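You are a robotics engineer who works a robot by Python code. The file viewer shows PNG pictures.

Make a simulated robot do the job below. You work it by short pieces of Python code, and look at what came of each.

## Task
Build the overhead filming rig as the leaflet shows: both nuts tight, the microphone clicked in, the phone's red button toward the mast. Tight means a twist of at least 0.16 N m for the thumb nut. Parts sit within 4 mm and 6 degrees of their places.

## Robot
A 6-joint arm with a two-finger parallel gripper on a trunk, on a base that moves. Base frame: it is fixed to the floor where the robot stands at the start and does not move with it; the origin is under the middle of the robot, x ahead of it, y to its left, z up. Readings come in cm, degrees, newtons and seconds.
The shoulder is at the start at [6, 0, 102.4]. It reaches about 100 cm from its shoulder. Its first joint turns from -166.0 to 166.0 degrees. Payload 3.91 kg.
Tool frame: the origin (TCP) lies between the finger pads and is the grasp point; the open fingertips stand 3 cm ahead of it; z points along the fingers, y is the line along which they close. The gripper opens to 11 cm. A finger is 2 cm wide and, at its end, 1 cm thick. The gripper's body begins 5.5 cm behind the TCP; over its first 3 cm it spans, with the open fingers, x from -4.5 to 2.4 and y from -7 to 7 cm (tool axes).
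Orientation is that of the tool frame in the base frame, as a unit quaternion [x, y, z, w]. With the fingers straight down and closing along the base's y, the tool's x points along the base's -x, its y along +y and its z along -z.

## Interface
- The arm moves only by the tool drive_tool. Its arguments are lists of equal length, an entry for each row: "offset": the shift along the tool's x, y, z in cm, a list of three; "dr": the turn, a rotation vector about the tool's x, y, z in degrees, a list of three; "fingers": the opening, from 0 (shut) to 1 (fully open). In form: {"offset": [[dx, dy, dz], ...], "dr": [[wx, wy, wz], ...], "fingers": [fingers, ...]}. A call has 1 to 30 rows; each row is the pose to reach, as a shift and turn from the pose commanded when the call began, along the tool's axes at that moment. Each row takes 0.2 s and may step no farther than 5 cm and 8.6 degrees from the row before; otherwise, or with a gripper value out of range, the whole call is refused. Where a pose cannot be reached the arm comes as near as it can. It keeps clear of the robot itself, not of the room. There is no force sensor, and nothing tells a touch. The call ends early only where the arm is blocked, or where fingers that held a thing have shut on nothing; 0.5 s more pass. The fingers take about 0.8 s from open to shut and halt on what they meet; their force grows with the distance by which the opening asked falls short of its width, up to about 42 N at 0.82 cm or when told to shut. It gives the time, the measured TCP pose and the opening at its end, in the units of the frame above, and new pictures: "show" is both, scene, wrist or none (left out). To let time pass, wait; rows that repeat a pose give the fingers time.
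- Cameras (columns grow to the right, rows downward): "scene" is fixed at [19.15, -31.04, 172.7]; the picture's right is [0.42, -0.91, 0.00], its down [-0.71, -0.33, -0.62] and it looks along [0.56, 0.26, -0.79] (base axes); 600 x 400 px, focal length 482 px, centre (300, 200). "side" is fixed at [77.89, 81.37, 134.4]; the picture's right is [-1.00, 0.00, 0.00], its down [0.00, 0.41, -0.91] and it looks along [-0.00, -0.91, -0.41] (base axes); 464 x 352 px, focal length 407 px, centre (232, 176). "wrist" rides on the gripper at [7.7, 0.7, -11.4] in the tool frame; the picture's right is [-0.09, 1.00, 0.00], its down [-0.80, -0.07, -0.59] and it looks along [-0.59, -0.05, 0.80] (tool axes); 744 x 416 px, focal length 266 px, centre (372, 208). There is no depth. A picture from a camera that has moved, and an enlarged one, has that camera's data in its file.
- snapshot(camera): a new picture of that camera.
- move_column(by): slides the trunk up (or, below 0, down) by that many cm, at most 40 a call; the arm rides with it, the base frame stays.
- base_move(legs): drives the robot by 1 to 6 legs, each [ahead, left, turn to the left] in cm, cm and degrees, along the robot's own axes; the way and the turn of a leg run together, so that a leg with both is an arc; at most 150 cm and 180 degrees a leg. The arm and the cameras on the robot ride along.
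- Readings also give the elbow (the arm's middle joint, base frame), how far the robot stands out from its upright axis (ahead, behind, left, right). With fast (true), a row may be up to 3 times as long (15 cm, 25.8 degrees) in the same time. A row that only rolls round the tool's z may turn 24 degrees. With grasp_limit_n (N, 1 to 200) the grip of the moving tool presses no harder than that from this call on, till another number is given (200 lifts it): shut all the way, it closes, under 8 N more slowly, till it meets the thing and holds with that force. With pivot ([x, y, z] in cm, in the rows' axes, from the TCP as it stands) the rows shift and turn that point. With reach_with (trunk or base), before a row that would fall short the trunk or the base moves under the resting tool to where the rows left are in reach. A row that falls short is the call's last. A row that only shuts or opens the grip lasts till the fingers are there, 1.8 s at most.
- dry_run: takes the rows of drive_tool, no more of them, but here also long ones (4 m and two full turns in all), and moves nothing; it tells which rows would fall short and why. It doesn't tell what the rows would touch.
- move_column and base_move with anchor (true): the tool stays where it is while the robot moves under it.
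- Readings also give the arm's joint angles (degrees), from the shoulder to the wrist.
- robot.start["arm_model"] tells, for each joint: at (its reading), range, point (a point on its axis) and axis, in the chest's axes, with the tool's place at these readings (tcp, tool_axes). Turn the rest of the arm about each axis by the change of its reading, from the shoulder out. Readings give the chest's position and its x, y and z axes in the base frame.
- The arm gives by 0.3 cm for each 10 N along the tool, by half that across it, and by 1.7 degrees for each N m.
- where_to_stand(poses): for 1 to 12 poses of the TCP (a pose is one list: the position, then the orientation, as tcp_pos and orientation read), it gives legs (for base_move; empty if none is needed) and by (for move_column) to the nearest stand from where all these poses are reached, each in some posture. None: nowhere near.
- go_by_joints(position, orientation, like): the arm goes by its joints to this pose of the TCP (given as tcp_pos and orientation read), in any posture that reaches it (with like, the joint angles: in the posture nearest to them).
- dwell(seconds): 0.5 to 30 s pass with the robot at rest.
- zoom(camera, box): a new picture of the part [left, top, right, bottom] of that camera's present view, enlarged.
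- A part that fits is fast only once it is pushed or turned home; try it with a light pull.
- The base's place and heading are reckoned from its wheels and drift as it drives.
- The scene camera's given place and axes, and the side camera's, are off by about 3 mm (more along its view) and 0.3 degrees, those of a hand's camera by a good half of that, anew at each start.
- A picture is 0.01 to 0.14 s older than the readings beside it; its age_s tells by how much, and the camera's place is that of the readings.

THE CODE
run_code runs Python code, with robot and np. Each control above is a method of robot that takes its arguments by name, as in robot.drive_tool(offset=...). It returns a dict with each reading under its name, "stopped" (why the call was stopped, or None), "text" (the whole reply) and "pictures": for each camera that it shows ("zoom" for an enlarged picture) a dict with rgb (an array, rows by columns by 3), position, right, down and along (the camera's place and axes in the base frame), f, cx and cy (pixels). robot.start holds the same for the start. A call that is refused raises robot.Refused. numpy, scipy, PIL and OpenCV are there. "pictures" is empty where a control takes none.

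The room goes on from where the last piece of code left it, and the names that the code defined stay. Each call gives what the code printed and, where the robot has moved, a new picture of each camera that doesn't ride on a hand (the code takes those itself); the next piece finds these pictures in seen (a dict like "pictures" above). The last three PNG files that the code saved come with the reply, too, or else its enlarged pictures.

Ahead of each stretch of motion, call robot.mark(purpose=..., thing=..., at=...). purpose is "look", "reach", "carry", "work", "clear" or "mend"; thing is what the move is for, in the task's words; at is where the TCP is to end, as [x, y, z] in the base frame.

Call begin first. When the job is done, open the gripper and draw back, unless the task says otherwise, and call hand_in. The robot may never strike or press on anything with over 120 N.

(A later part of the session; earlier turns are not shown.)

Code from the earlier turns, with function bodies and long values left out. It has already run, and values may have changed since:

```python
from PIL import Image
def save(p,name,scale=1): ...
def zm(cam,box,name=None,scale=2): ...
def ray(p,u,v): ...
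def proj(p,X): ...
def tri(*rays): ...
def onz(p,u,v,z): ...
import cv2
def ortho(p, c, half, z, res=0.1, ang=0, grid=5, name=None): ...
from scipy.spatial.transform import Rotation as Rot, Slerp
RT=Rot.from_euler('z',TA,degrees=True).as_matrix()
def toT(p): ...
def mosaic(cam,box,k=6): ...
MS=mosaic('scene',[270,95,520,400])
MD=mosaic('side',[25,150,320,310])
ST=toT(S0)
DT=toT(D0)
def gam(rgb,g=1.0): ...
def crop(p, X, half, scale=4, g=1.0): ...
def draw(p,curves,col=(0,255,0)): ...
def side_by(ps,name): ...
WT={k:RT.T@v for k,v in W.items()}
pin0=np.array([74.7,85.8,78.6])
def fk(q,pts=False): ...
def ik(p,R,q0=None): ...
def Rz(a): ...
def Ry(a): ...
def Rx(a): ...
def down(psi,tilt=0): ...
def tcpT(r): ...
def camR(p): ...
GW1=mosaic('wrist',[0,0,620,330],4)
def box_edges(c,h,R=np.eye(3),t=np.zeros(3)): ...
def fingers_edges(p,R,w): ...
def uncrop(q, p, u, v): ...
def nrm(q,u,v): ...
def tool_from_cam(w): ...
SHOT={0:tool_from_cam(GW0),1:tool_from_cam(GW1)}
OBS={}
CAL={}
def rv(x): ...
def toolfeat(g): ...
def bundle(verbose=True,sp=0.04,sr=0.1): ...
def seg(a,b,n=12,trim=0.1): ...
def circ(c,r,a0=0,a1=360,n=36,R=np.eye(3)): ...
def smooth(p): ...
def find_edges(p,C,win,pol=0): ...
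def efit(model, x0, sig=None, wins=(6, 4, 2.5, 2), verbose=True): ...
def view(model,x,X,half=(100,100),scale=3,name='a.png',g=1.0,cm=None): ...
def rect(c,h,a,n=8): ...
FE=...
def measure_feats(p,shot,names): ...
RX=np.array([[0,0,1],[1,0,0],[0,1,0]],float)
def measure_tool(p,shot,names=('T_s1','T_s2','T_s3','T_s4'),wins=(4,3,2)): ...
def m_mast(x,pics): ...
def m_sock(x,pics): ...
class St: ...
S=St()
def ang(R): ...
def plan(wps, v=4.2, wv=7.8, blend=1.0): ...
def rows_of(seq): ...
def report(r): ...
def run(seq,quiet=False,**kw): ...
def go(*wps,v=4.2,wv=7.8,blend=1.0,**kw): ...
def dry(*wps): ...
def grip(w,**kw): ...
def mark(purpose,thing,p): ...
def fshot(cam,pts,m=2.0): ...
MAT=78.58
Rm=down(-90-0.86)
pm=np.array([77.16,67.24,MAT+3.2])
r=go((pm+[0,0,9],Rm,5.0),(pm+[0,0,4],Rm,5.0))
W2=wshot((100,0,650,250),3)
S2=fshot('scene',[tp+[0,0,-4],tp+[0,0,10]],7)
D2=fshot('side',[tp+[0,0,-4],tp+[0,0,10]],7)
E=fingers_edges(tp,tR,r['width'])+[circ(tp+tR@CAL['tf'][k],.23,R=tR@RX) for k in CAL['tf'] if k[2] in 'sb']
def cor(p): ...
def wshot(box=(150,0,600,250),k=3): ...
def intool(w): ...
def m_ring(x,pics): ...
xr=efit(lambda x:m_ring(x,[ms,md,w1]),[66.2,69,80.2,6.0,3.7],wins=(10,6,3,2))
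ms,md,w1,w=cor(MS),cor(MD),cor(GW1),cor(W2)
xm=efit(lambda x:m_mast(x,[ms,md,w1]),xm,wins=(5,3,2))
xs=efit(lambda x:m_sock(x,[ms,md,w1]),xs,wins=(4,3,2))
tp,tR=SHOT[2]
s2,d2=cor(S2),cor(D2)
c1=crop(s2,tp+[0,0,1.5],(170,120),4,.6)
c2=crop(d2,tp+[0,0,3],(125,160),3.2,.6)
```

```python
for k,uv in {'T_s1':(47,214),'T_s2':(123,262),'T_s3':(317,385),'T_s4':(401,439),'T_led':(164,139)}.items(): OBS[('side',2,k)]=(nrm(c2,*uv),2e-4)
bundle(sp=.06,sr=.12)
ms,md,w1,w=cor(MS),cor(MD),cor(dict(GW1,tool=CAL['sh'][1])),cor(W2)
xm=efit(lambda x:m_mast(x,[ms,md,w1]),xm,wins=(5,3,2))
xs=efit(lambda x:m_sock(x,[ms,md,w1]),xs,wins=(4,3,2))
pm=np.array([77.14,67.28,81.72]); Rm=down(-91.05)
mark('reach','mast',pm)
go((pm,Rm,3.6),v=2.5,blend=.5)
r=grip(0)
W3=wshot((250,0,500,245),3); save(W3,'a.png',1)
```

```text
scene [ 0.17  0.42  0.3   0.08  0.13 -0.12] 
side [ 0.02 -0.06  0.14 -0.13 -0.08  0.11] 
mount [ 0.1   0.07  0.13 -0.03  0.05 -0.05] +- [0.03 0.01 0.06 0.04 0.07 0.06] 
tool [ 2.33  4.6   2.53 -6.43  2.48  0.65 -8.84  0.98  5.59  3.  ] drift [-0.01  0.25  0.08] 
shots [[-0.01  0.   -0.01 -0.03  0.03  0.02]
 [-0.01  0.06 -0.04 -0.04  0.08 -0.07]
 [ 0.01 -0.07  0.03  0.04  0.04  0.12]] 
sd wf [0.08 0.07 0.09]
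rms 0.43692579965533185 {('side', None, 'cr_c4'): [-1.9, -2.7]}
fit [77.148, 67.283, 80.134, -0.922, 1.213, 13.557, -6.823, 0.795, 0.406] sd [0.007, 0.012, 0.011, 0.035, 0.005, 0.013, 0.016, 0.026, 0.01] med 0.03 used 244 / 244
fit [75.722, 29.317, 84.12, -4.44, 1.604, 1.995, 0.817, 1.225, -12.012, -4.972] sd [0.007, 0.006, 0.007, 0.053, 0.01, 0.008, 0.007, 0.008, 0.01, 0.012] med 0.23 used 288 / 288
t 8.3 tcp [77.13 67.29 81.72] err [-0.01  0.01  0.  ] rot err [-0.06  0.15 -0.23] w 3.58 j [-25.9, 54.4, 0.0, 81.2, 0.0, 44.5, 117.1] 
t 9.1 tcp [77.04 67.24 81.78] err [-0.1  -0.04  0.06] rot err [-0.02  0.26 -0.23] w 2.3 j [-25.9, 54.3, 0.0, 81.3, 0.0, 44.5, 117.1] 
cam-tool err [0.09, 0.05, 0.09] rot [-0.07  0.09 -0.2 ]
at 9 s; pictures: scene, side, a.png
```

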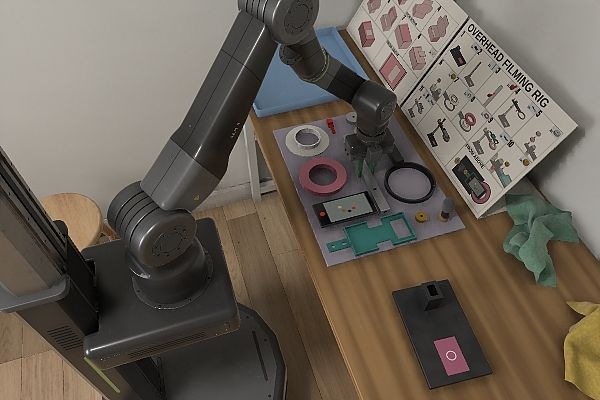

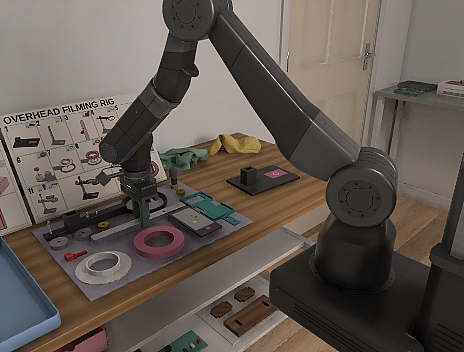

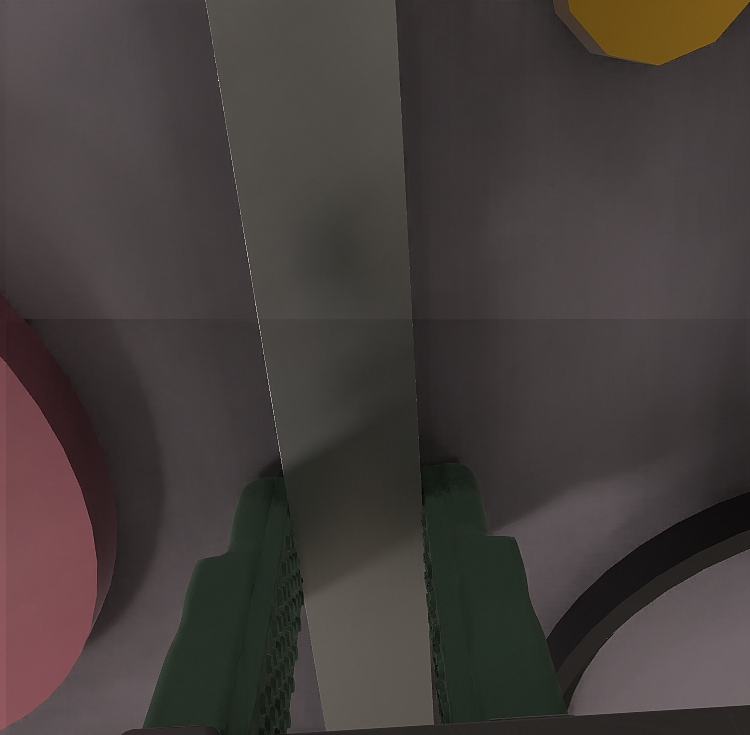

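```python
def chest(r):
    return RT.T@np.array(r['chest position']), RT.T@np.array(r['chest axes']).T
def ikT(p,R,q0):
    c,CR=chest(S.r); return ik(CR.T@(np.array(p)-c),CR.T@R,q0)
def fkT(q):
    c,CR=chest(S.r); p,R,pts=fk(q,True); return c+CR@p,CR@R,c+pts@CR.T
SOCK=xs[:3].copy(); SA=xs[3]
Rin=down(SA,90); mast_t=np.array([0,0,2.39])
p_hi=SOCK+[0,0,13.5+5]-Rin@mast_t
qa,_=ikT(S.p+[0,0,12],S.R,S.r['joint angles']); qb,_=ikT(p_hi,Rin,[20,45,0,120,-15,-75,3]); print(qa,qb,chest(S.r)[0])
for s in np.linspace(0,1,11):
    p,R,pts=fkT(qa+(qb-qa)*s); print(round(s,1),p,'bot',p+R@[13.5,0,2.4],'top',p+R@[-13.5,0,2.4],'cam',p+R@[10,0,-11.4],'wrist',pts[5])
```

```text
[-25.92  43.12   0.    78.4   -0.02  58.44 116.97] [ 23.67  41.66   0.   122.2  -19.97 -74.82   5.45] [ 19.96  49.69 102.53]
0.0 [77.14 67.28 93.72] bot [77.38 80.78 91.32] top [76.89 53.78 91.32] cam [ 77.32  77.28 105.12] wrist [ 77.14  67.28 114.22]
0.1 [80.06 62.85 92.22] bot [78.9  76.34 90.07] top [81.96 49.52 89.64] cam [ 77.14  72.4  103.63] wrist [ 76.85  62.17 112.46]
0.2 [82.33 58.26 91.36] bot [79.78 71.47 88.7 ] top [86.37 45.29 89.46] cam [ 76.34  67.37 101.9 ] wrist [ 75.95  57.22 110.82]
0.3 [83.86 53.64 91.1 ] bot [80.15 66.27 87.27] top [89.77 41.27 90.67] cam [75.09 62.26 99.96] wrist [ 74.49  52.5  109.3 ]
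0.4 [84.63 49.13 91.41] bot [80.18 60.87 85.9 ] top [91.91 37.63 93.07] cam [73.54 57.16 97.93] wrist [ 72.5   48.1  107.91]
0.5 [84.6  44.86 92.25] bot [79.98 55.36 84.75] top [92.62 34.53 96.38] cam [71.82 52.13 95.95] wrist [ 70.03  44.07 106.66]
0.6 [83.79 40.91 93.57] bot [79.63 49.84 84.03] top [ 91.83  32.08 100.3 ] cam [70.02 47.24 94.2 ] wrist [ 67.16  40.47 105.55]
0.7 [82.21 37.37 95.32] bot [79.13 44.39 83.95] top [ 89.58  30.34 104.51] cam [68.18 42.55 92.86] wrist [ 63.93  37.34 104.58]
0.8 [79.92 34.27 97.44] bot [78.42 39.11 84.7 ] top [ 85.99  29.33 108.7 ] cam [66.28 38.14 92.07] wrist [ 60.43  34.72 103.77]
0.9 [76.94 31.64 99.9 ] bot [77.35 34.05 86.41] top [ 81.28  29.   112.64] cam [64.24 34.06 91.97] wrist [ 56.72  32.63 103.11]
1.0 [ 73.34  29.5  102.62] bot [75.73 29.32 89.12] top [ 75.73  29.32 116.12] cam [61.97 30.39 92.62] wrist [ 52.9   31.09 102.62]
at 9 s; pictures: none, as the robot has not moved
```

```python
def gbj(p,R,like):
    r=robot.go_by_joints(position=(RT@p).tolist(),orientation=Rot.from_matrix(RT@R).as_quat().tolist(),like=[float(a) for a in like])
    S.p,S.R=np.array(p,float),R.copy(); report(r); return r
mark('carry','mast',p_hi-[0,0,10])
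go((S.p+[0,0,14],None,None),v=4)
p_hi2=p_hi-[0,0,1.5]
r=gbj(p_hi2,Rin,qb)
print(r['text'])
pts=[SOCK+[0,0,-5],SOCK+[0,0,31]]
s=fshot('scene',pts,4); d=fshot('side',pts,4)
E=box_edges(mast_t,[13.5,1.2,.8],S.R,S.p)
side_by([draw(s,E),draw(d,E)],'a.png')
w=wshot((250,0,500,245),3); save(w,'b.png',.8)
```

```text
t 10.8 tcp [77.08 67.32 95.65] err [-0.06  0.04 -0.07] rot err [-0.02  0.26 -0.23] w 2.33 j [-25.9, 41.2, 0.0, 77.8, 0.0, 61.1, 117.1] 
Traceback (most recent call last):
  File "code22", line 8, in <module>
    r=gbj(p_hi2,Rin,qb)
  File "code22", line 3, in gbj
    r=robot.go_by_joints(position=(RT@p).tolist(),orientation=Rot.from_matrix(RT@R).as_quat().tolist(),like=[float(a) for a in like])
Refused: it found no way there; nothing moved
at 11 s; pictures: scene, side
```

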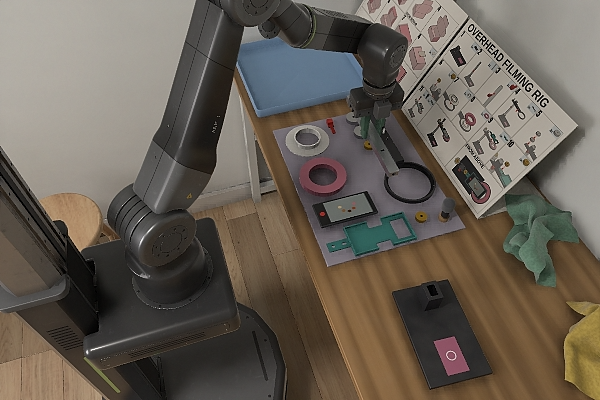

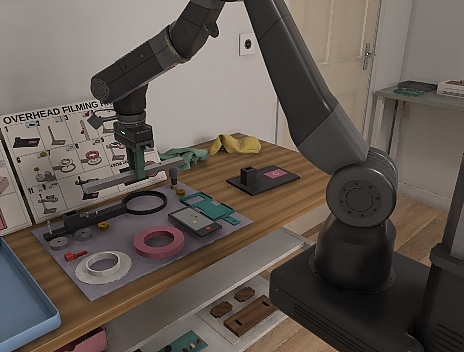

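```python
def ortho3(R):
    U,_,Vt=np.linalg.svd(R); return U@Vt
def jpath(p,R,qguess,n=26,w=None,lift=0,qa=None,start=None):
    p0,R0=(S.p,S.R) if start is None else start
    qa,_=ikT(p0,R0,S.r['joint angles'] if qa is None else qa); qb,_=ikT(p,R,qguess); out=[]
    for t in np.linspace(0,1,n+1)[1:]:
        s=0.5*t+0.5*(3*t*t-2*t**3)
        pp,RR,_=fkT(qa+(qb-qa)*s); out.append((pp+[0,0,lift*np.sin(np.pi*s)],ortho3(RR),S.w if w is None else S.w+(w-S.w)*s))
    out[-1]=(np.array(p,float),R,out[-1][2]); return out
seq=jpath(p_hi,Rin,qb,n=22)
print([round(ang(a[1]@b[1].T),1) for a,b in zip(seq[1:],seq[:-1])])
print(robot.dry_run(**rows_of(seq)))
dry((p_hi,Rin,None))
print(robot.where_to_stand(poses=[(RT@p_hi).tolist()+Rot.from_matrix(RT@Rin).as_quat().tolist(),(RT@(p_hi-[0,0,10])).tolist()+Rot.from_matrix(RT@Rin).as_quat().tolist()])['text'])
```

```text
[np.float64(3.7), np.float64(4.3), np.float64(4.9), np.float64(5.5), np.float64(6.0), np.float64(6.4), np.float64(6.7), np.float64(7.0), np.float64(7.3), np.float64(7.4), np.float64(7.5), np.float64(7.4), np.float64(7.3), np.float64(7.1), np.float64(6.9), np.float64(6.5), np.float64(6.1), np.float64(5.6), np.float64(5.0), np.float64(4.3), np.float64(3.5)]
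{'stopped': None, 'text': 'every row is in reach', 'every row is in reach': '', 'pictures': {}}
would fall short: row 11, 12, 13, 14, 15, 16, 17, 18 (row 11: joint 6 at its end (1 is at the shoulder); short by 2.5 cm and 8.0 degrees; another posture of the arm reaches the last pose; with reach_with the robot looks for a place from which the rows are in reach)
legs: []
by: 0.0
at 11 s; pictures: scene, side
```

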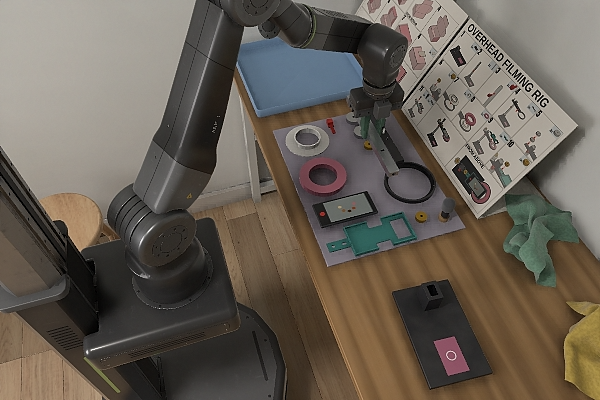

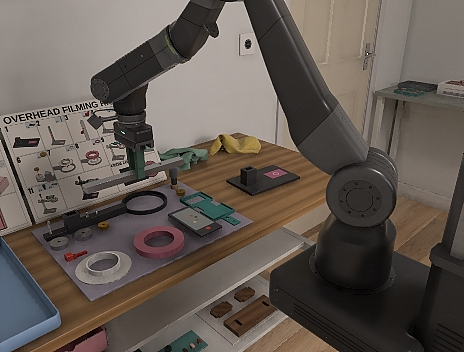

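```python
seq=jpath(p_hi-[0,0,1.5],Rin,qb,n=22,lift=2.0)
test=seq+[(p_hi-[0,0,z],Rin,0) for z in (3,6,10.3)]
txt=robot.dry_run(**rows_of(test))['text']; print(txt)
print([ (p+R@[13.5,0,2.4]).round(1).tolist() for p,R,w in seq[-8:]])
if txt.startswith('every'):
    run(seq+[(p_hi-[0,0,z],Rin,0) for z in (2.6,3.4,3.8)])
    pts=[SOCK+[0,0,-5],SOCK+[0,0,29]]
    s=fshot('scene',pts,4); d=fshot('side',pts,4)
    E=box_edges(mast_t,[13.5,1.2,.8],S.R,S.p)
    side_by([draw(s,E),draw(d,E)],'a.png')
    w=wshot((250,0,500,245),3); save(w,'b.png',.6)
```

```text
every row is in reach
[[79.1, 43.2, 84.6], [78.8, 40.5, 84.6], [78.3, 38.0, 84.8], [77.8, 35.7, 85.2], [77.3, 33.7, 85.8], [76.8, 32.0, 86.4], [76.2, 30.5, 87.0], [75.7, 29.3, 87.6]]
t 18.3 tcp [73.14 29.6  98.87] err [-0.19  0.1   0.05] rot err [ 0.24  0.27 -0.25] w 2.33 j [23.5, 48.0, 0.0, 122.2, -19.3, -80.6, 3.4] 
cam-tool err [-0.11, 0.01, -0.01] rot [0.33 0.06 0.  ]
at 18 s; pictures: scene, side, a.png, b.png
```

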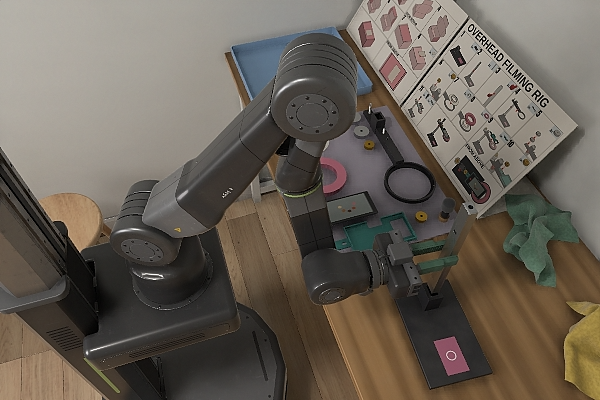

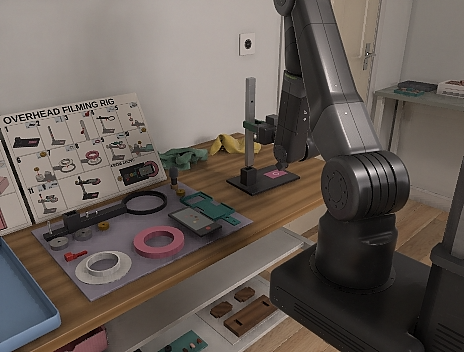

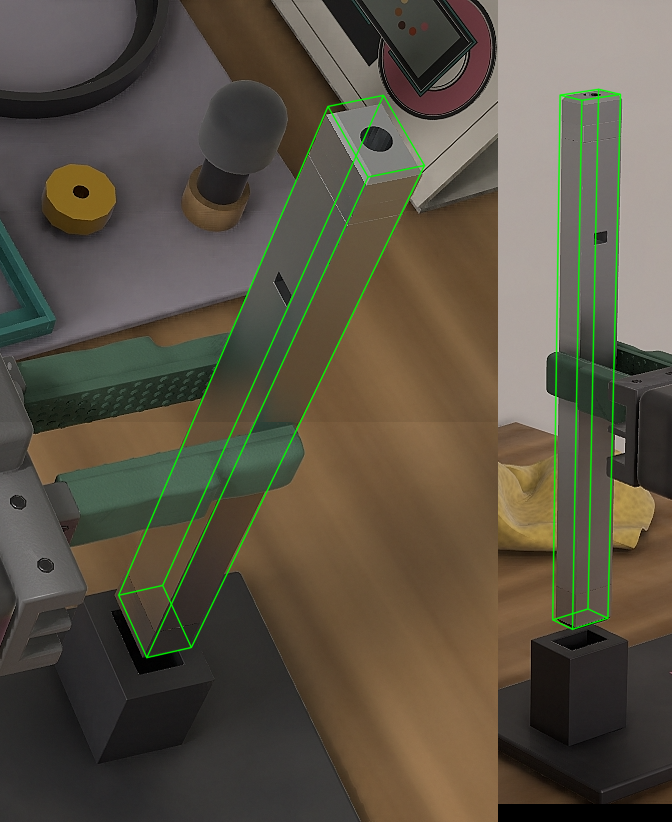

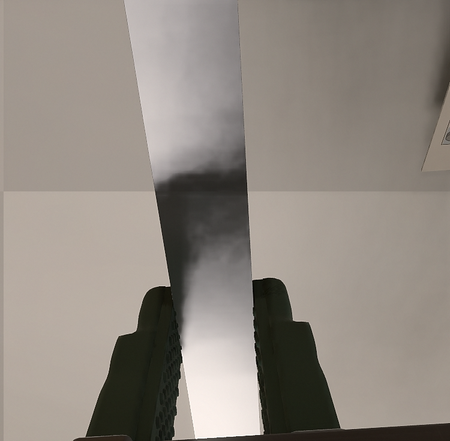

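```python
def m_up(x,pics,held=True,z0=.6):
    # x: bottom centre(3), rotvec tilt about u,v (deg), yaw
    c=np.array(x[:3]); R=rv([x[3],x[4],0])@Rz(x[5]); out=[]
    L=lambda a,b,n=14:seg(c+R@a,c+R@b,n,.03)
    for p in pics:
        cs={'scene':[(-1,1),(1,-1),(-1,-1)],'side':[(1,1),(-1,-1),(-1,1)]}[p['cam']]
        for sx,sy in cs:
            for a,b in ([(z0,8),(17,26.4)] if held else [(z0,16),(16,26.4)]): out.append((p,L([.8*sx,1.2*sy,a],[.8*sx,1.2*sy,b])))
        K=[[-.8,.42,20.02],[-.8,.42,20.58],[-.8,-.42,20.58],[-.8,-.42,20.02]]
        out+=[(p,seg(c+R@K[i],c+R@K[(i+1)%4],4,.25)) for i in range(4)]
        if p['cam']=='scene': out.append((p,circ(c+R@[0,0,27],.405,n=24,R=R)))
    return out
xu=efit(lambda x:m_up(x,[s,d]),[*(SOCK+[0,0,1.2]),0,0,SA],wins=(5,3,2,2))
print('foot - socket',xu[:3]-SOCK)
view(lambda x:m_up(x,[s,d])+m_sock(xs,[s,d]),xu,SOCK+[0,0,1],cm=(3,3),name='a.png',g=.6)
view(lambda x:m_up(x,[s,d]),xu,SOCK+[0,0,25],cm=(4.5,4.5),name='b.png',g=.8)
```

```text
fit [75.52, 29.291, 85.293, 0.139, 0.374, -4.179] sd [0.011, 0.01, 0.015, 0.032, 0.035, 0.268] med 0.2 used 204 / 224
foot - socket [-0.2  -0.03  1.17]
at 18 s; pictures: a.png, b.png
```

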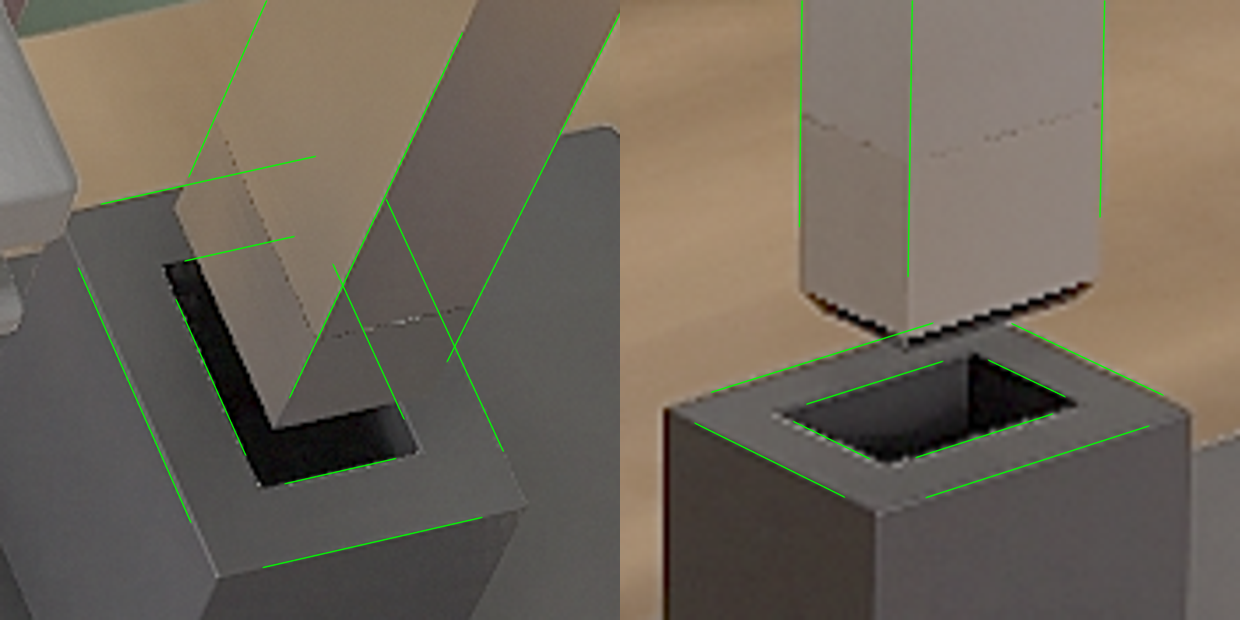

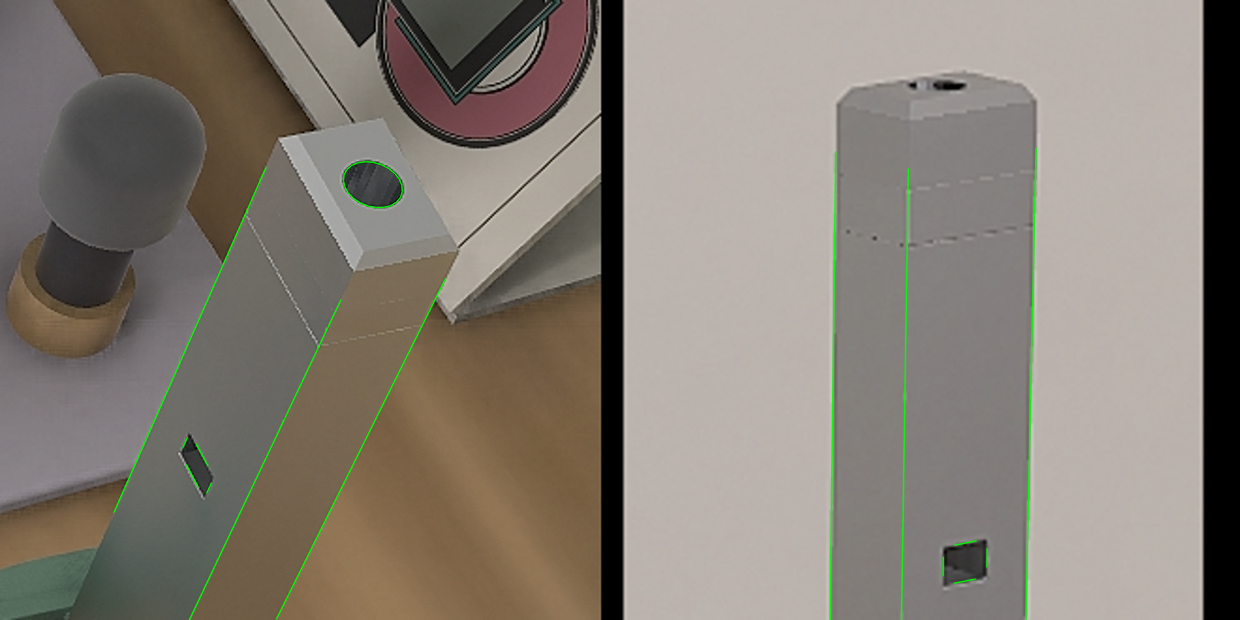

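```python
def retarget(obj_p,obj_R,tgt_p,tgt_R):
    dR=tgt_R@obj_R.T; return np.array(tgt_p)+dR@(S.p-np.array(obj_p)),dR@S.R
p,R=retarget(xu[:3],rv([xu[3],xu[4],0])@Rz(SA),SOCK,Rz(SA))
p_mouth=p.copy()
mark('carry','mast',p-[0,0,5])
run([(p+[0,0,z],R,0) for z in (0.8,0.5,0.2,-0.1,-0.5,-1.0,-1.5,-2.0)])
s=fshot('scene',pts+[WT['lab_c'],WT['lab_d']],2); d=fshot('side',pts+[WT['lab_c'],WT['lab_d']],3)
xu=efit(lambda x:m_up(x,[s,d],z0=2.5),[*(SOCK+[0,0,-2]),0,0,SA],wins=(5,3,2,2)); print(xu[:3]-SOCK)
view(lambda x:m_up(x,[s,d],z0=2.5)+m_sock(xs,[s,d]),xu,SOCK+[0,0,1],cm=(3,3),name='a.png',g=.6)
```

```text
t 20.3 tcp [73.41 29.61 95.6 ] err [-0.04  0.05 -0.03] rot err [ 0.02  0.24 -0.07] w 2.33 j [23.3, 54.2, 0.0, 121.1, -18.9, -85.8, 1.4] 
fit [75.747, 29.301, 81.998, -0.023, 0.126, -4.202] sd [0.011, 0.012, 0.016, 0.034, 0.037, 0.274] med 0.23 used 213 / 224
[ 0.02 -0.02 -2.12]
at 20 s; pictures: scene, side, a.png
```

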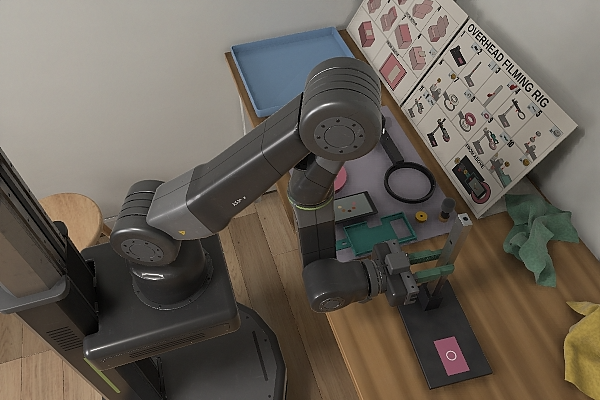

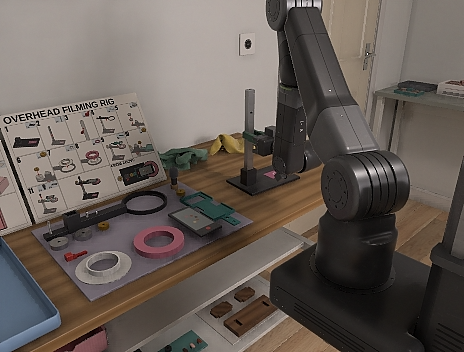

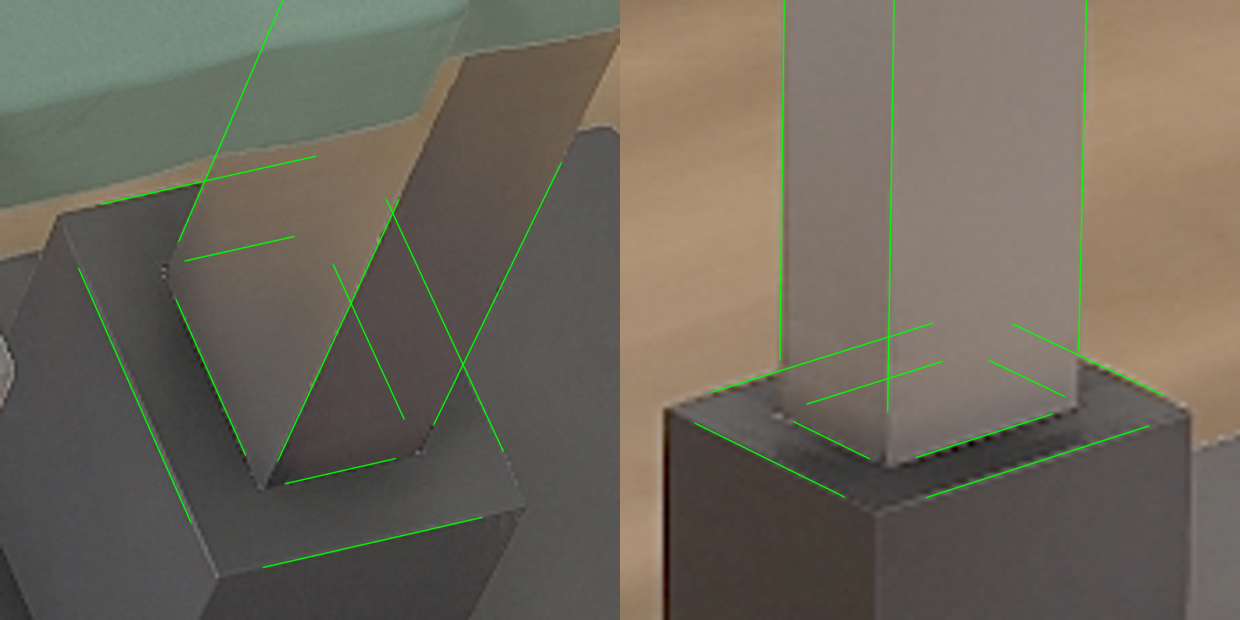

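```python
mark('work','mast',p_mouth-[0,0,5.2])
run([(p_mouth+[0,0,z],S.R,0) for z in (-2.7,-3.4,-4.0,-4.5,-4.85,-5.05,-5.2)])
s=fshot('scene',pts+[WT['lab_c'],WT['lab_d']],2); d=fshot('side',pts+[WT['lab_c'],WT['lab_d']],3)
xu=efit(lambda x:m_up(x,[s,d],z0=5.5),[*(SOCK+[0,0,-5]),0,0,SA],wins=(7,4,3,2)); print(xu[:3]-SOCK)
view(lambda x:m_up(x,[s,d],z0=5.5)+m_sock(xs,[s,d]),xu,SOCK+[0,0,10],cm=(9,15),name='a.png',g=.7)
```

```text
t 21.9 tcp [73.21 29.67 92.8 ] err [-0.24  0.11  0.37] rot err [ 0.05 -0.27 -0.07] w 2.33 j [23.4, 59.7, 0.0, 119.9, -18.9, -90.4, 0.1] 
fit [75.744, 29.307, 79.174, -0.117, -0.406, -4.104] sd [0.014, 0.014, 0.019, 0.04, 0.043, 0.3] med 0.21 used 206 / 224
[ 0.02 -0.01 -4.95]
at 22 s; pictures: scene, side, a.png
```

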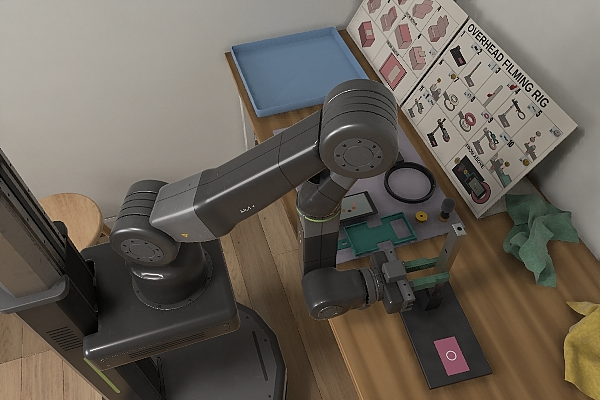

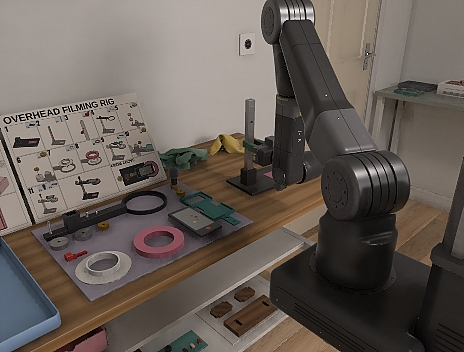

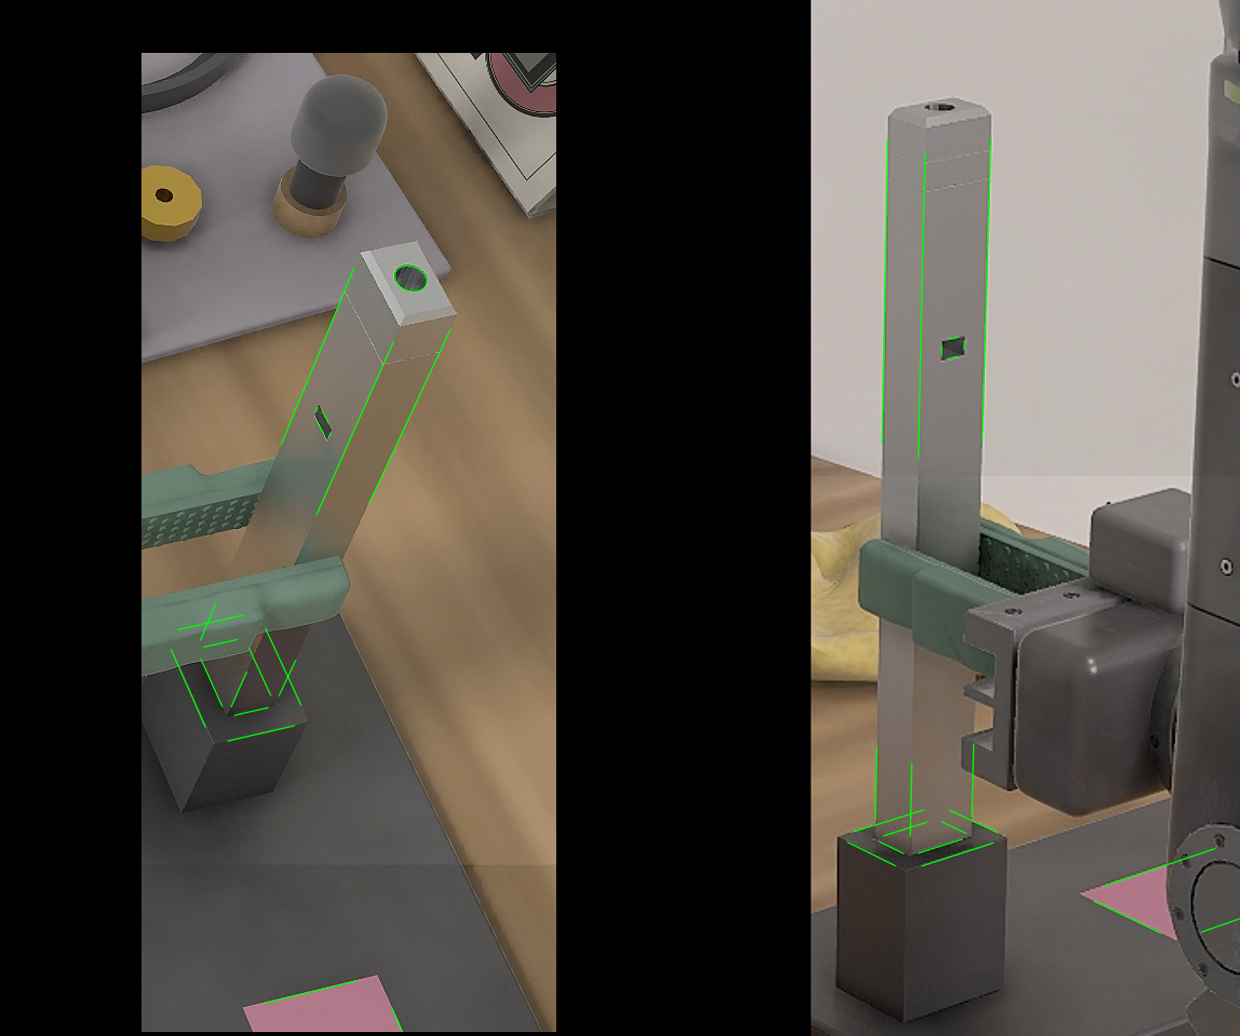

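```python
def pin_edges(x):
    # x: u,v,z of collar front bottom centre, yaw, head len, collar len, shaft len, head hw, shaft hw, thick, head h ; pin axis = local +x
    hl,cl,sl,hw,sw,th,hh=x[4:11]
    E=dict(sl=([.1,sw,th],[sl-.3,sw,th]),sr=([.1,-sw,th],[sl-.3,-sw,th]),srb=([.1,-sw,0],[sl-.3,-sw,0]),slb=([.1,sw,0],[sl-.3,sw,0]),
      cf1=([0,sw,th],[0,hw,th]),cf2=([0,-sw,th],[0,-hw,th]),cl=([-cl,hw,th],[0,hw,th]),cr=([-cl,-hw,th],[0,-hw,th]),crb=([-cl,-hw,0],[0,-hw,0]),
      hl=([-cl-hl,hw-.03,hh-.03],[-cl,hw-.03,hh-.03]),hb=([-cl-hl+.03,-hw,hh-.03],[-cl-hl+.03,hw,hh-.03]),hf=([-cl-.03,-hw,hh-.03],[-cl-.03,hw,hh-.03]),
      hrb=([-cl-hl,-hw+.03,.03],[-cl,-hw+.03,.03]),hbb=([-cl-hl+.03,-hw,.03],[-cl-hl+.03,hw,.03]),tip=([sl,-sw+.1,th-.08],[sl,sw-.1,th-.08]),tipb=([sl,-sw+.1,.08],[sl,sw-.1,.08]))
    return E
def m_pin(x,pics):
    c=np.array(x[:3]);R=Rz(x[3]);E=pin_edges(x)
    use={'scene':'sl sr srb cf1 cf2 cl crb hl hb hrb tipb','side':'sl sr srb cf1 cl cr crb hl hrb hbb','wrist':'sl srb cl hl hb hrb tipb'}
    return [(p,seg(c+R@E[k][0],c+R@E[k][1],10 if k[0]=='s' else 5,.2)) for p in pics for k in use[p['cam']].split()]
c=tri(ray(crop(cor(MS),pin0,70,5),0,0),ray(md,0,0))
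q1=crop(MS,pin0,70,5); q2=crop(MD,pin0,87,4)
A=tri(ray(cor(q1),281,372),ray(cor(q2),1047-700,387))[0]; B=tri(ray(cor(q1),443,338),ray(cor(q2),984-700,316))[0]; print(A,B)
xp=efit(lambda x:m_pin(x,[ms,md,w1]),[*((A+B)/2-[0,0,.5]),-90,1.8,.9,2.8,.8,.4,.5,1.6],[1,1,1,5,.2,.2,.2,.1,.1,.1,.2],wins=(4,3,2,2))
view(lambda x:m_pin(x,[ms,md,w1]),xp,xp[:3],cm=(3.3,3),name='a.png')
def hand_pts(w):
    G=[]
    def bx(lo,hi,st=1.0): 
        ax=[np.linspace(l,h,max(2,int((h-l)/st)+1)) for l,h in zip(lo,hi)]; G.append(np.stack(np.meshgrid(*ax),-1).reshape(-1,3))
    for s_ in (1,-1):
        for t,z0,z1,hx in ((1,0.4,3,1),(1.55,-4.4,.4,1.05),(1.7,-5.5,-4.3,1.3)):
            y=sorted([s_*w/2,s_*(w/2+t)]); bx([-hx,y[0],z0],[hx,y[1],z1],.5)
    bx([-2.4,-5.7,-10.5],[2.4,5.7,-5.5]); bx([-4.5,-1.8,-10.5],[-2.4,1.8,-5.5]); bx([3,-1.5,-15.5],[10.8,3,-9.8]); bx([-4.5,-4.5,-25],[4.5,4.5,-10.5],1.5)
    return np.vstack(G)
def boxdist(Pp,c,h,a=0): return np.linalg.norm(np.maximum(abs((Pp-c)@Rz(a))-h,0),axis=1).min()
OBST={'mast':([75.7,29.3,92.7],[.8,1.2,13.5],SA),'table':([85,70,77],[30,70,1.55],0),'mic':([89,47.5,83],[1.6,1.6,4.5],0),'leaf':([100,70,82],[4,30,4],0),'leaf2':([108,70,92],[8,30,8],0),'tray':([75,112,80],[20,17,2],0)}
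def clear(seq,w=None):
    out={}
    for k,(c,h,a) in OBST.items():
        dd=[boxdist(p+hand_pts(max(ww,1) if w is None else w)@R.T,np.array(c),np.array(h),a) for p,R,ww in seq]; out[k]=(round(float(min(dd)),1),int(np.argmin(dd)))
    print('clearance',out)
Rp=down(xp[3]); pp=xp[:3]+Rz(xp[3])@[-1.9,0,3.15]
a=S.p+S.R@[0,0,-4.5]+[0,0,.3]; b=a+S.R@[0,0,-1]+[0,6,2]
S.w=5.0; s1=plan([(a,None,None),(b,None,None)],v=3,blend=.5); S.w=0
s2=jpath(pp+[0,0,6],Rp,[-42,55,0,65,0,55,132],n=24,start=(b,S.R),lift=3); s2=[(p,R,4.5) for p,R,w in s2]
clear(s1+s2); print(len(s1),pp)
print(robot.dry_run(**rows_of(s1+s2))['text'])
```

```text
[74.06 86.12 79.06] [75.66 86.07 79.04]
fit [74.887, 86.093, 78.56, -91.645, 1.788, 0.888, 2.615, 0.793, 0.409, 0.482, 1.365] sd [0.008, 0.017, 0.014, 0.243, 0.284, 0.284, 0.023, 0.01, 0.007, 0.017, 0.031] med 0.08 used 178 / 180
clearance {'mast': (1.2, 0), 'table': (0.4, 18), 'mic': (2.8, 13), 'leaf': (6.6, 18), 'leaf2': (10.7, 18), 'tray': (6.5, 28)}
5 [74.94 87.99 81.71]
every row is in reach
at 22 s; pictures: scene, side, a.png
```

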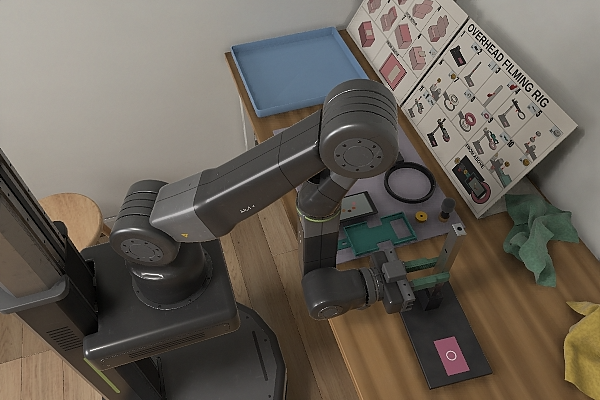

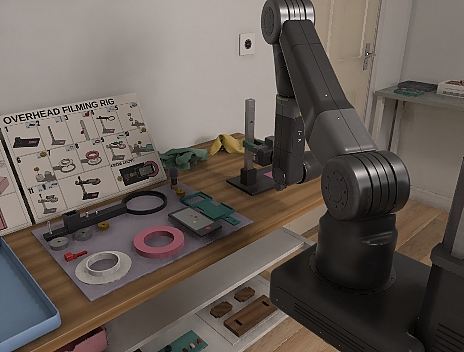

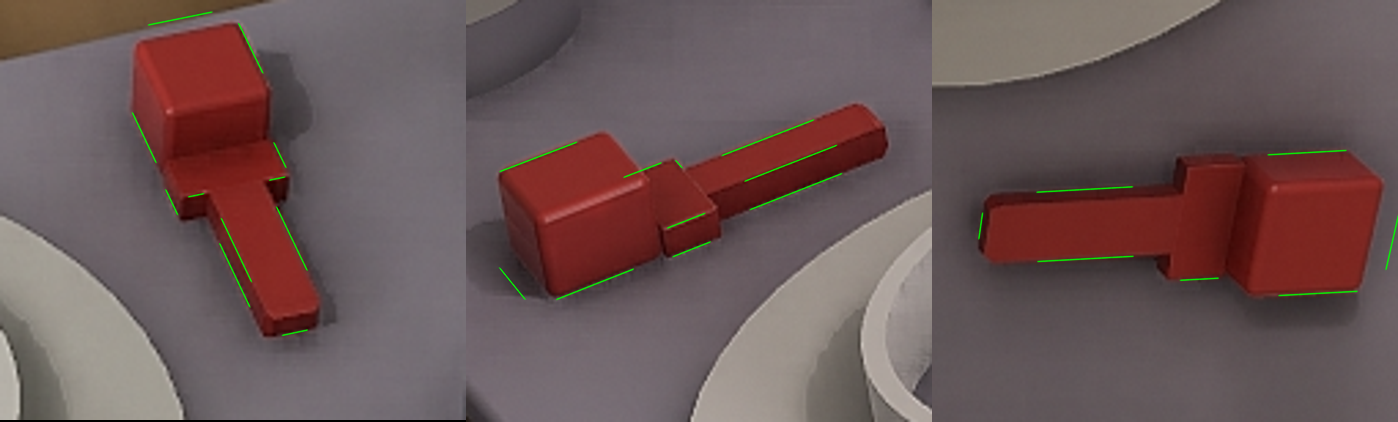

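```python
xp[4:6]=[1.6,.8]
xp=efit(lambda x:m_pin(x,[ms,md,w1]),xp,[1,1,1,5,.2,.02,.2,.1,.1,.1,.2],wins=(4,3,2,2))
Rp=down(xp[3]); pp=xp[:3]+Rz(xp[3])@[-1.62,0,3.15]
s2=jpath(pp+[0,0,7],Rp,[-42,55,0,65,0,55,132],n=22,start=(b,S.R),lift=9); s2=[(p,R,4.0) for p,R,w in s2]+[(pp+[0,0,z],Rp,3.2) for z in (4.5,3)]
clear(s1+s2); txt=robot.dry_run(**rows_of(s1+s2))['text']; print(txt)
assert txt.startswith('every')
mark('clear','mast',a)
run([(S.p+[0,0,.25],S.R,5.0)]*3,quiet=True); print(S.r['width'])
assert S.r['width']>4
mark('reach','pin',pp)
run(s1+s2)
s=fshot('scene',pts+[WT['lab_c'],WT['lab_d']],2); d=fshot('side',pts+[WT['lab_c'],WT['lab_d']],3)
xu=efit(lambda x:m_up(x,[s,d],False,z0=5.5),[*(SOCK+[0,0,-5]),0,0,SA],wins=(7,4,3,2)); print(xu[:3]-SOCK)
w=wshot((250,0,500,245),3)
def m_pinw(x,w,dims=None):
    c=np.array(x[:3]);R=rv([x[4],x[5],0])@Rz(x[3]);E=pin_edges(xp)
    return [(w,seg(c+R@E[k][0],c+R@E[k][1],10,.25)) for k in 'sl sr hl hb tip'.split()]+[(w,seg(c+R@[-2.4,-.77,1.34],c+R@[-.8,-.77,1.34],8,.25))]
w['ws']=2
x=efit(lambda x:m_pinw(x,w),[*xp[:4],0,0],[1,1,.03,3,.01,.01]); print(x[:4]-xp[:4])
view(lambda x:m_pinw(x,w),x,xp[:3],cm=(3.3,3),name='a.png')
```

```text
fit [74.886, 86.093, 78.559, -91.598, 1.588, 0.8, 2.615, 0.794, 0.409, 0.483, 1.378] sd [0.007, 0.015, 0.014, 0.241, 0.046, 0.04, 0.023, 0.009, 0.007, 0.016, 0.025] med 0.01 used 178 / 180
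clearance {'mast': (1.2, 0), 'table': (3.1, 0), 'mic': (2.7, 13), 'leaf': (7.4, 17), 'leaf2': (10.8, 16), 'tray': (6.2, 28)}
would fall short: row 19, 20, 21, 22, 23, 24, 25, 26, 27, 28, 29 (row 19: joint 6 at its end (1 is at the shoulder); short by 2.3 cm and 6.0 degrees; another posture of the arm reaches the last pose; with reach_with the robot looks for a place from which the rows are in reach)
Traceback (most recent call last):
  File "code29", line 7, in <module>
    assert txt.startswith('every')
           ~~~~~~~~~~~~~~^^^^^^^^^
AssertionError
at 22 s; pictures: scene, side
```

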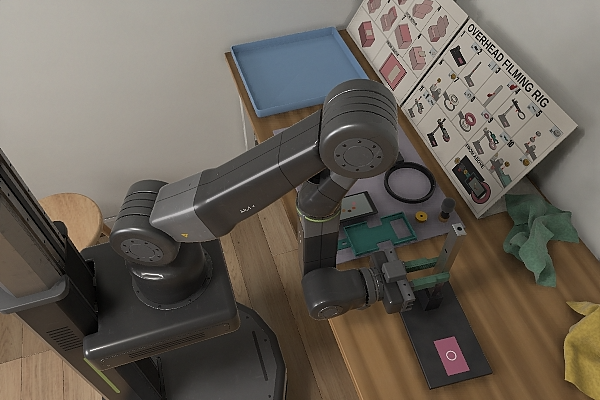

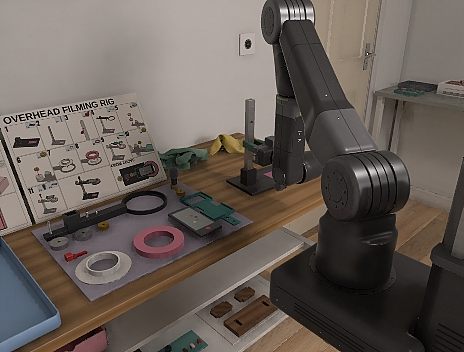

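```python
def jpath(p,R,qguess,n=26,w=None,lift=0,qa=None,start=None,ease=.5):
    p0,R0=(S.p,S.R) if start is None else start
    qa,_=ikT(p0,R0,S.r['joint angles'] if qa is None else qa); qb,_=ikT(p,R,qguess); out=[]
    for t in np.linspace(0,1,n+1)[1:]:
        s=(1-ease)*t+ease*(3*t*t-2*t**3); q=qa+(qb-qa)*s; q[1]-=lift*np.sin(np.pi*s)
        pp,RR,_=fkT(q); out.append((pp,ortho3(RR),S.w if w is None else w))
    out[-1]=(np.array(p,float),R,out[-1][2]); return out
def steps(seq):
    q=[(S.p,S.R,0)]+list(seq); return max(np.linalg.norm(a[0]-b[0]) for a,b in zip(q[1:],q[:-1])),max(ang(a[1]@b[1].T) for a,b in zip(q[1:],q[:-1]))
s2=jpath(pp+[0,0,6],Rp,[-42,55,0,65,0,55,132],n=23,start=(b,S.R),lift=10,w=4.0,ease=.3)+[(pp+[0,0,z],Rp,3.2) for z in (4,3)]
clear(s1+s2); txt=robot.dry_run(**rows_of(s1+s2))['text']; print(txt,steps(s1+s2))
assert txt.startswith('every') and steps(s1+s2)[0]<5 and steps(s1+s2)[1]<8.6
mark('clear','mast',a)
run([(S.p+[0,0,.25],S.R,5.0)]*2,quiet=True); print(S.r['width'])
assert S.r['width']>4
mark('reach','pin',pp)
run(s1+s2)
s=fshot('scene',pts+[WT['lab_c'],WT['lab_d']],2); d=fshot('side',pts+[WT['lab_c'],WT['lab_d']],3)
xu=efit(lambda x:m_up(x,[s,d],False,z0=5.5),[*(SOCK+[0,0,-5]),0,0,SA],wins=(7,4,3,2)); print(xu[:3]-SOCK)
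w=wshot((250,0,500,245),3)
def m_pinw(x,w,dims=None):
    c=np.array(x[:3]);R=rv([x[4],x[5],0])@Rz(x[3]);E=pin_edges(xp)
    return [(w,seg(c+R@E[k][0],c+R@E[k][1],10,.25)) for k in 'sl sr hl hb tip'.split()]+[(w,seg(c+R@[-2.4,-.77,1.34],c+R@[-.8,-.77,1.34],8,.25))]
w['ws']=2
x=efit(lambda x:m_pinw(x,w),[*xp[:4],0,0],[1,1,.03,3,.01,.01]); print(x[:4]-xp[:4])
view(lambda x:m_pinw(x,w),x,xp[:3],cm=(3.3,3),name='a.png')
```

```text
clearance {'mast': (1.2, 0), 'table': (3.1, 0), 'mic': (1.9, 12), 'leaf': (6.2, 19), 'leaf2': (8.2, 17), 'tray': (6.2, 29)}
every row is in reach (np.float64(3.113133776056686), np.float64(7.364458199157361))
5.02
t 29.9 tcp [74.72 87.88 84.8 ] err [-0.21  0.16  0.09] rot err [0.09 0.21 0.06] w 3.23 j [-44.0, 58.5, 0.0, 64.4, 0.2, 57.1, 135.5] 
fit [75.732, 29.324, 79.174, 0.047, 0.032, -4.352] sd [0.022, 0.02, 0.046, 0.089, 0.1, 0.257] med 0.23 used 172 / 224
[ 0.01  0.01 -4.95]
cam-tool err [-0.18, 0.01, 0.18] rot [-0.11  0.16 -0.16]
numpy/_core/fromnumeric.py:3860: RuntimeWarning: Mean of empty slice.
  return _methods._mean(a, axis=axis, dtype=dtype,
numpy/_core/_methods.py:144: RuntimeWarning: invalid value encountered in scalar divide
  ret = ret.dtype.type(ret / rcount)
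fit [74.886, 86.093, 78.559, -91.598, 0.0, 0.0] sd [2.0, 2.0, 0.06, 6.0, 0.02, 0.02] med nan used 0 / 58
[0. 0. 0. 0.]
at 30 s; pictures: scene, side, a.png
```

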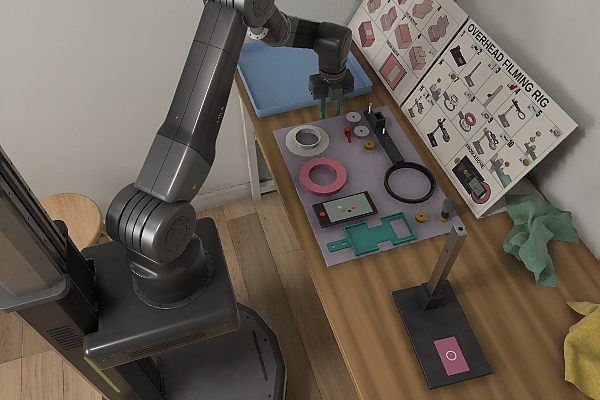

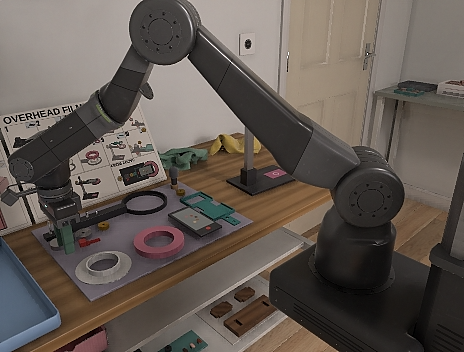

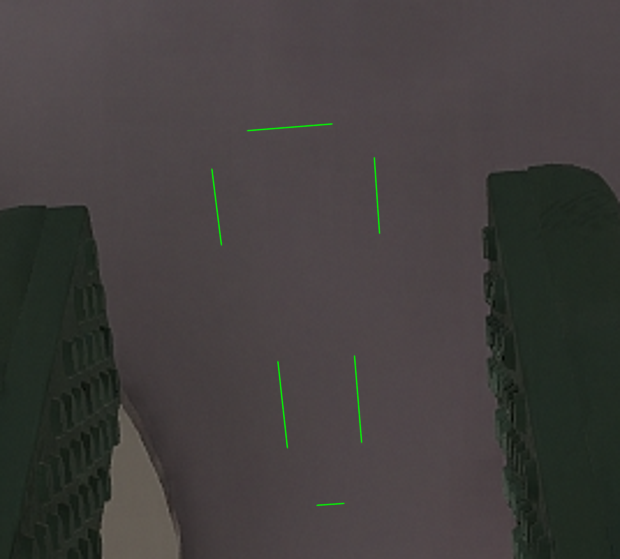

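```python
MS2=cor(mosaic('scene',[270,95,520,400])); MD2=cor(mosaic('side',[25,150,320,310]))
a=ortho(MS2,(76,67),(20,26),79.3,res=0.045,grid=0,name='a.png')
dif=np.abs(cv2.GaussianBlur(MS2['rgb'].astype(np.float32),(0,0),1)-cv2.GaussianBlur(MS['rgb'].astype(np.float32),(0,0),1))
Image.fromarray(np.clip(dif*4,0,255).astype(np.uint8)[:1100,:1250]).resize((800,704)).save('b.png')
X=np.array([77.5,81,79]); q1=crop(MS2,X,80,4); q2=crop(MD2,X,100,3.2); side_by([q1,q2],'c.png')
```

```text
at 30 s; pictures: a.png, b.png, c.png
```

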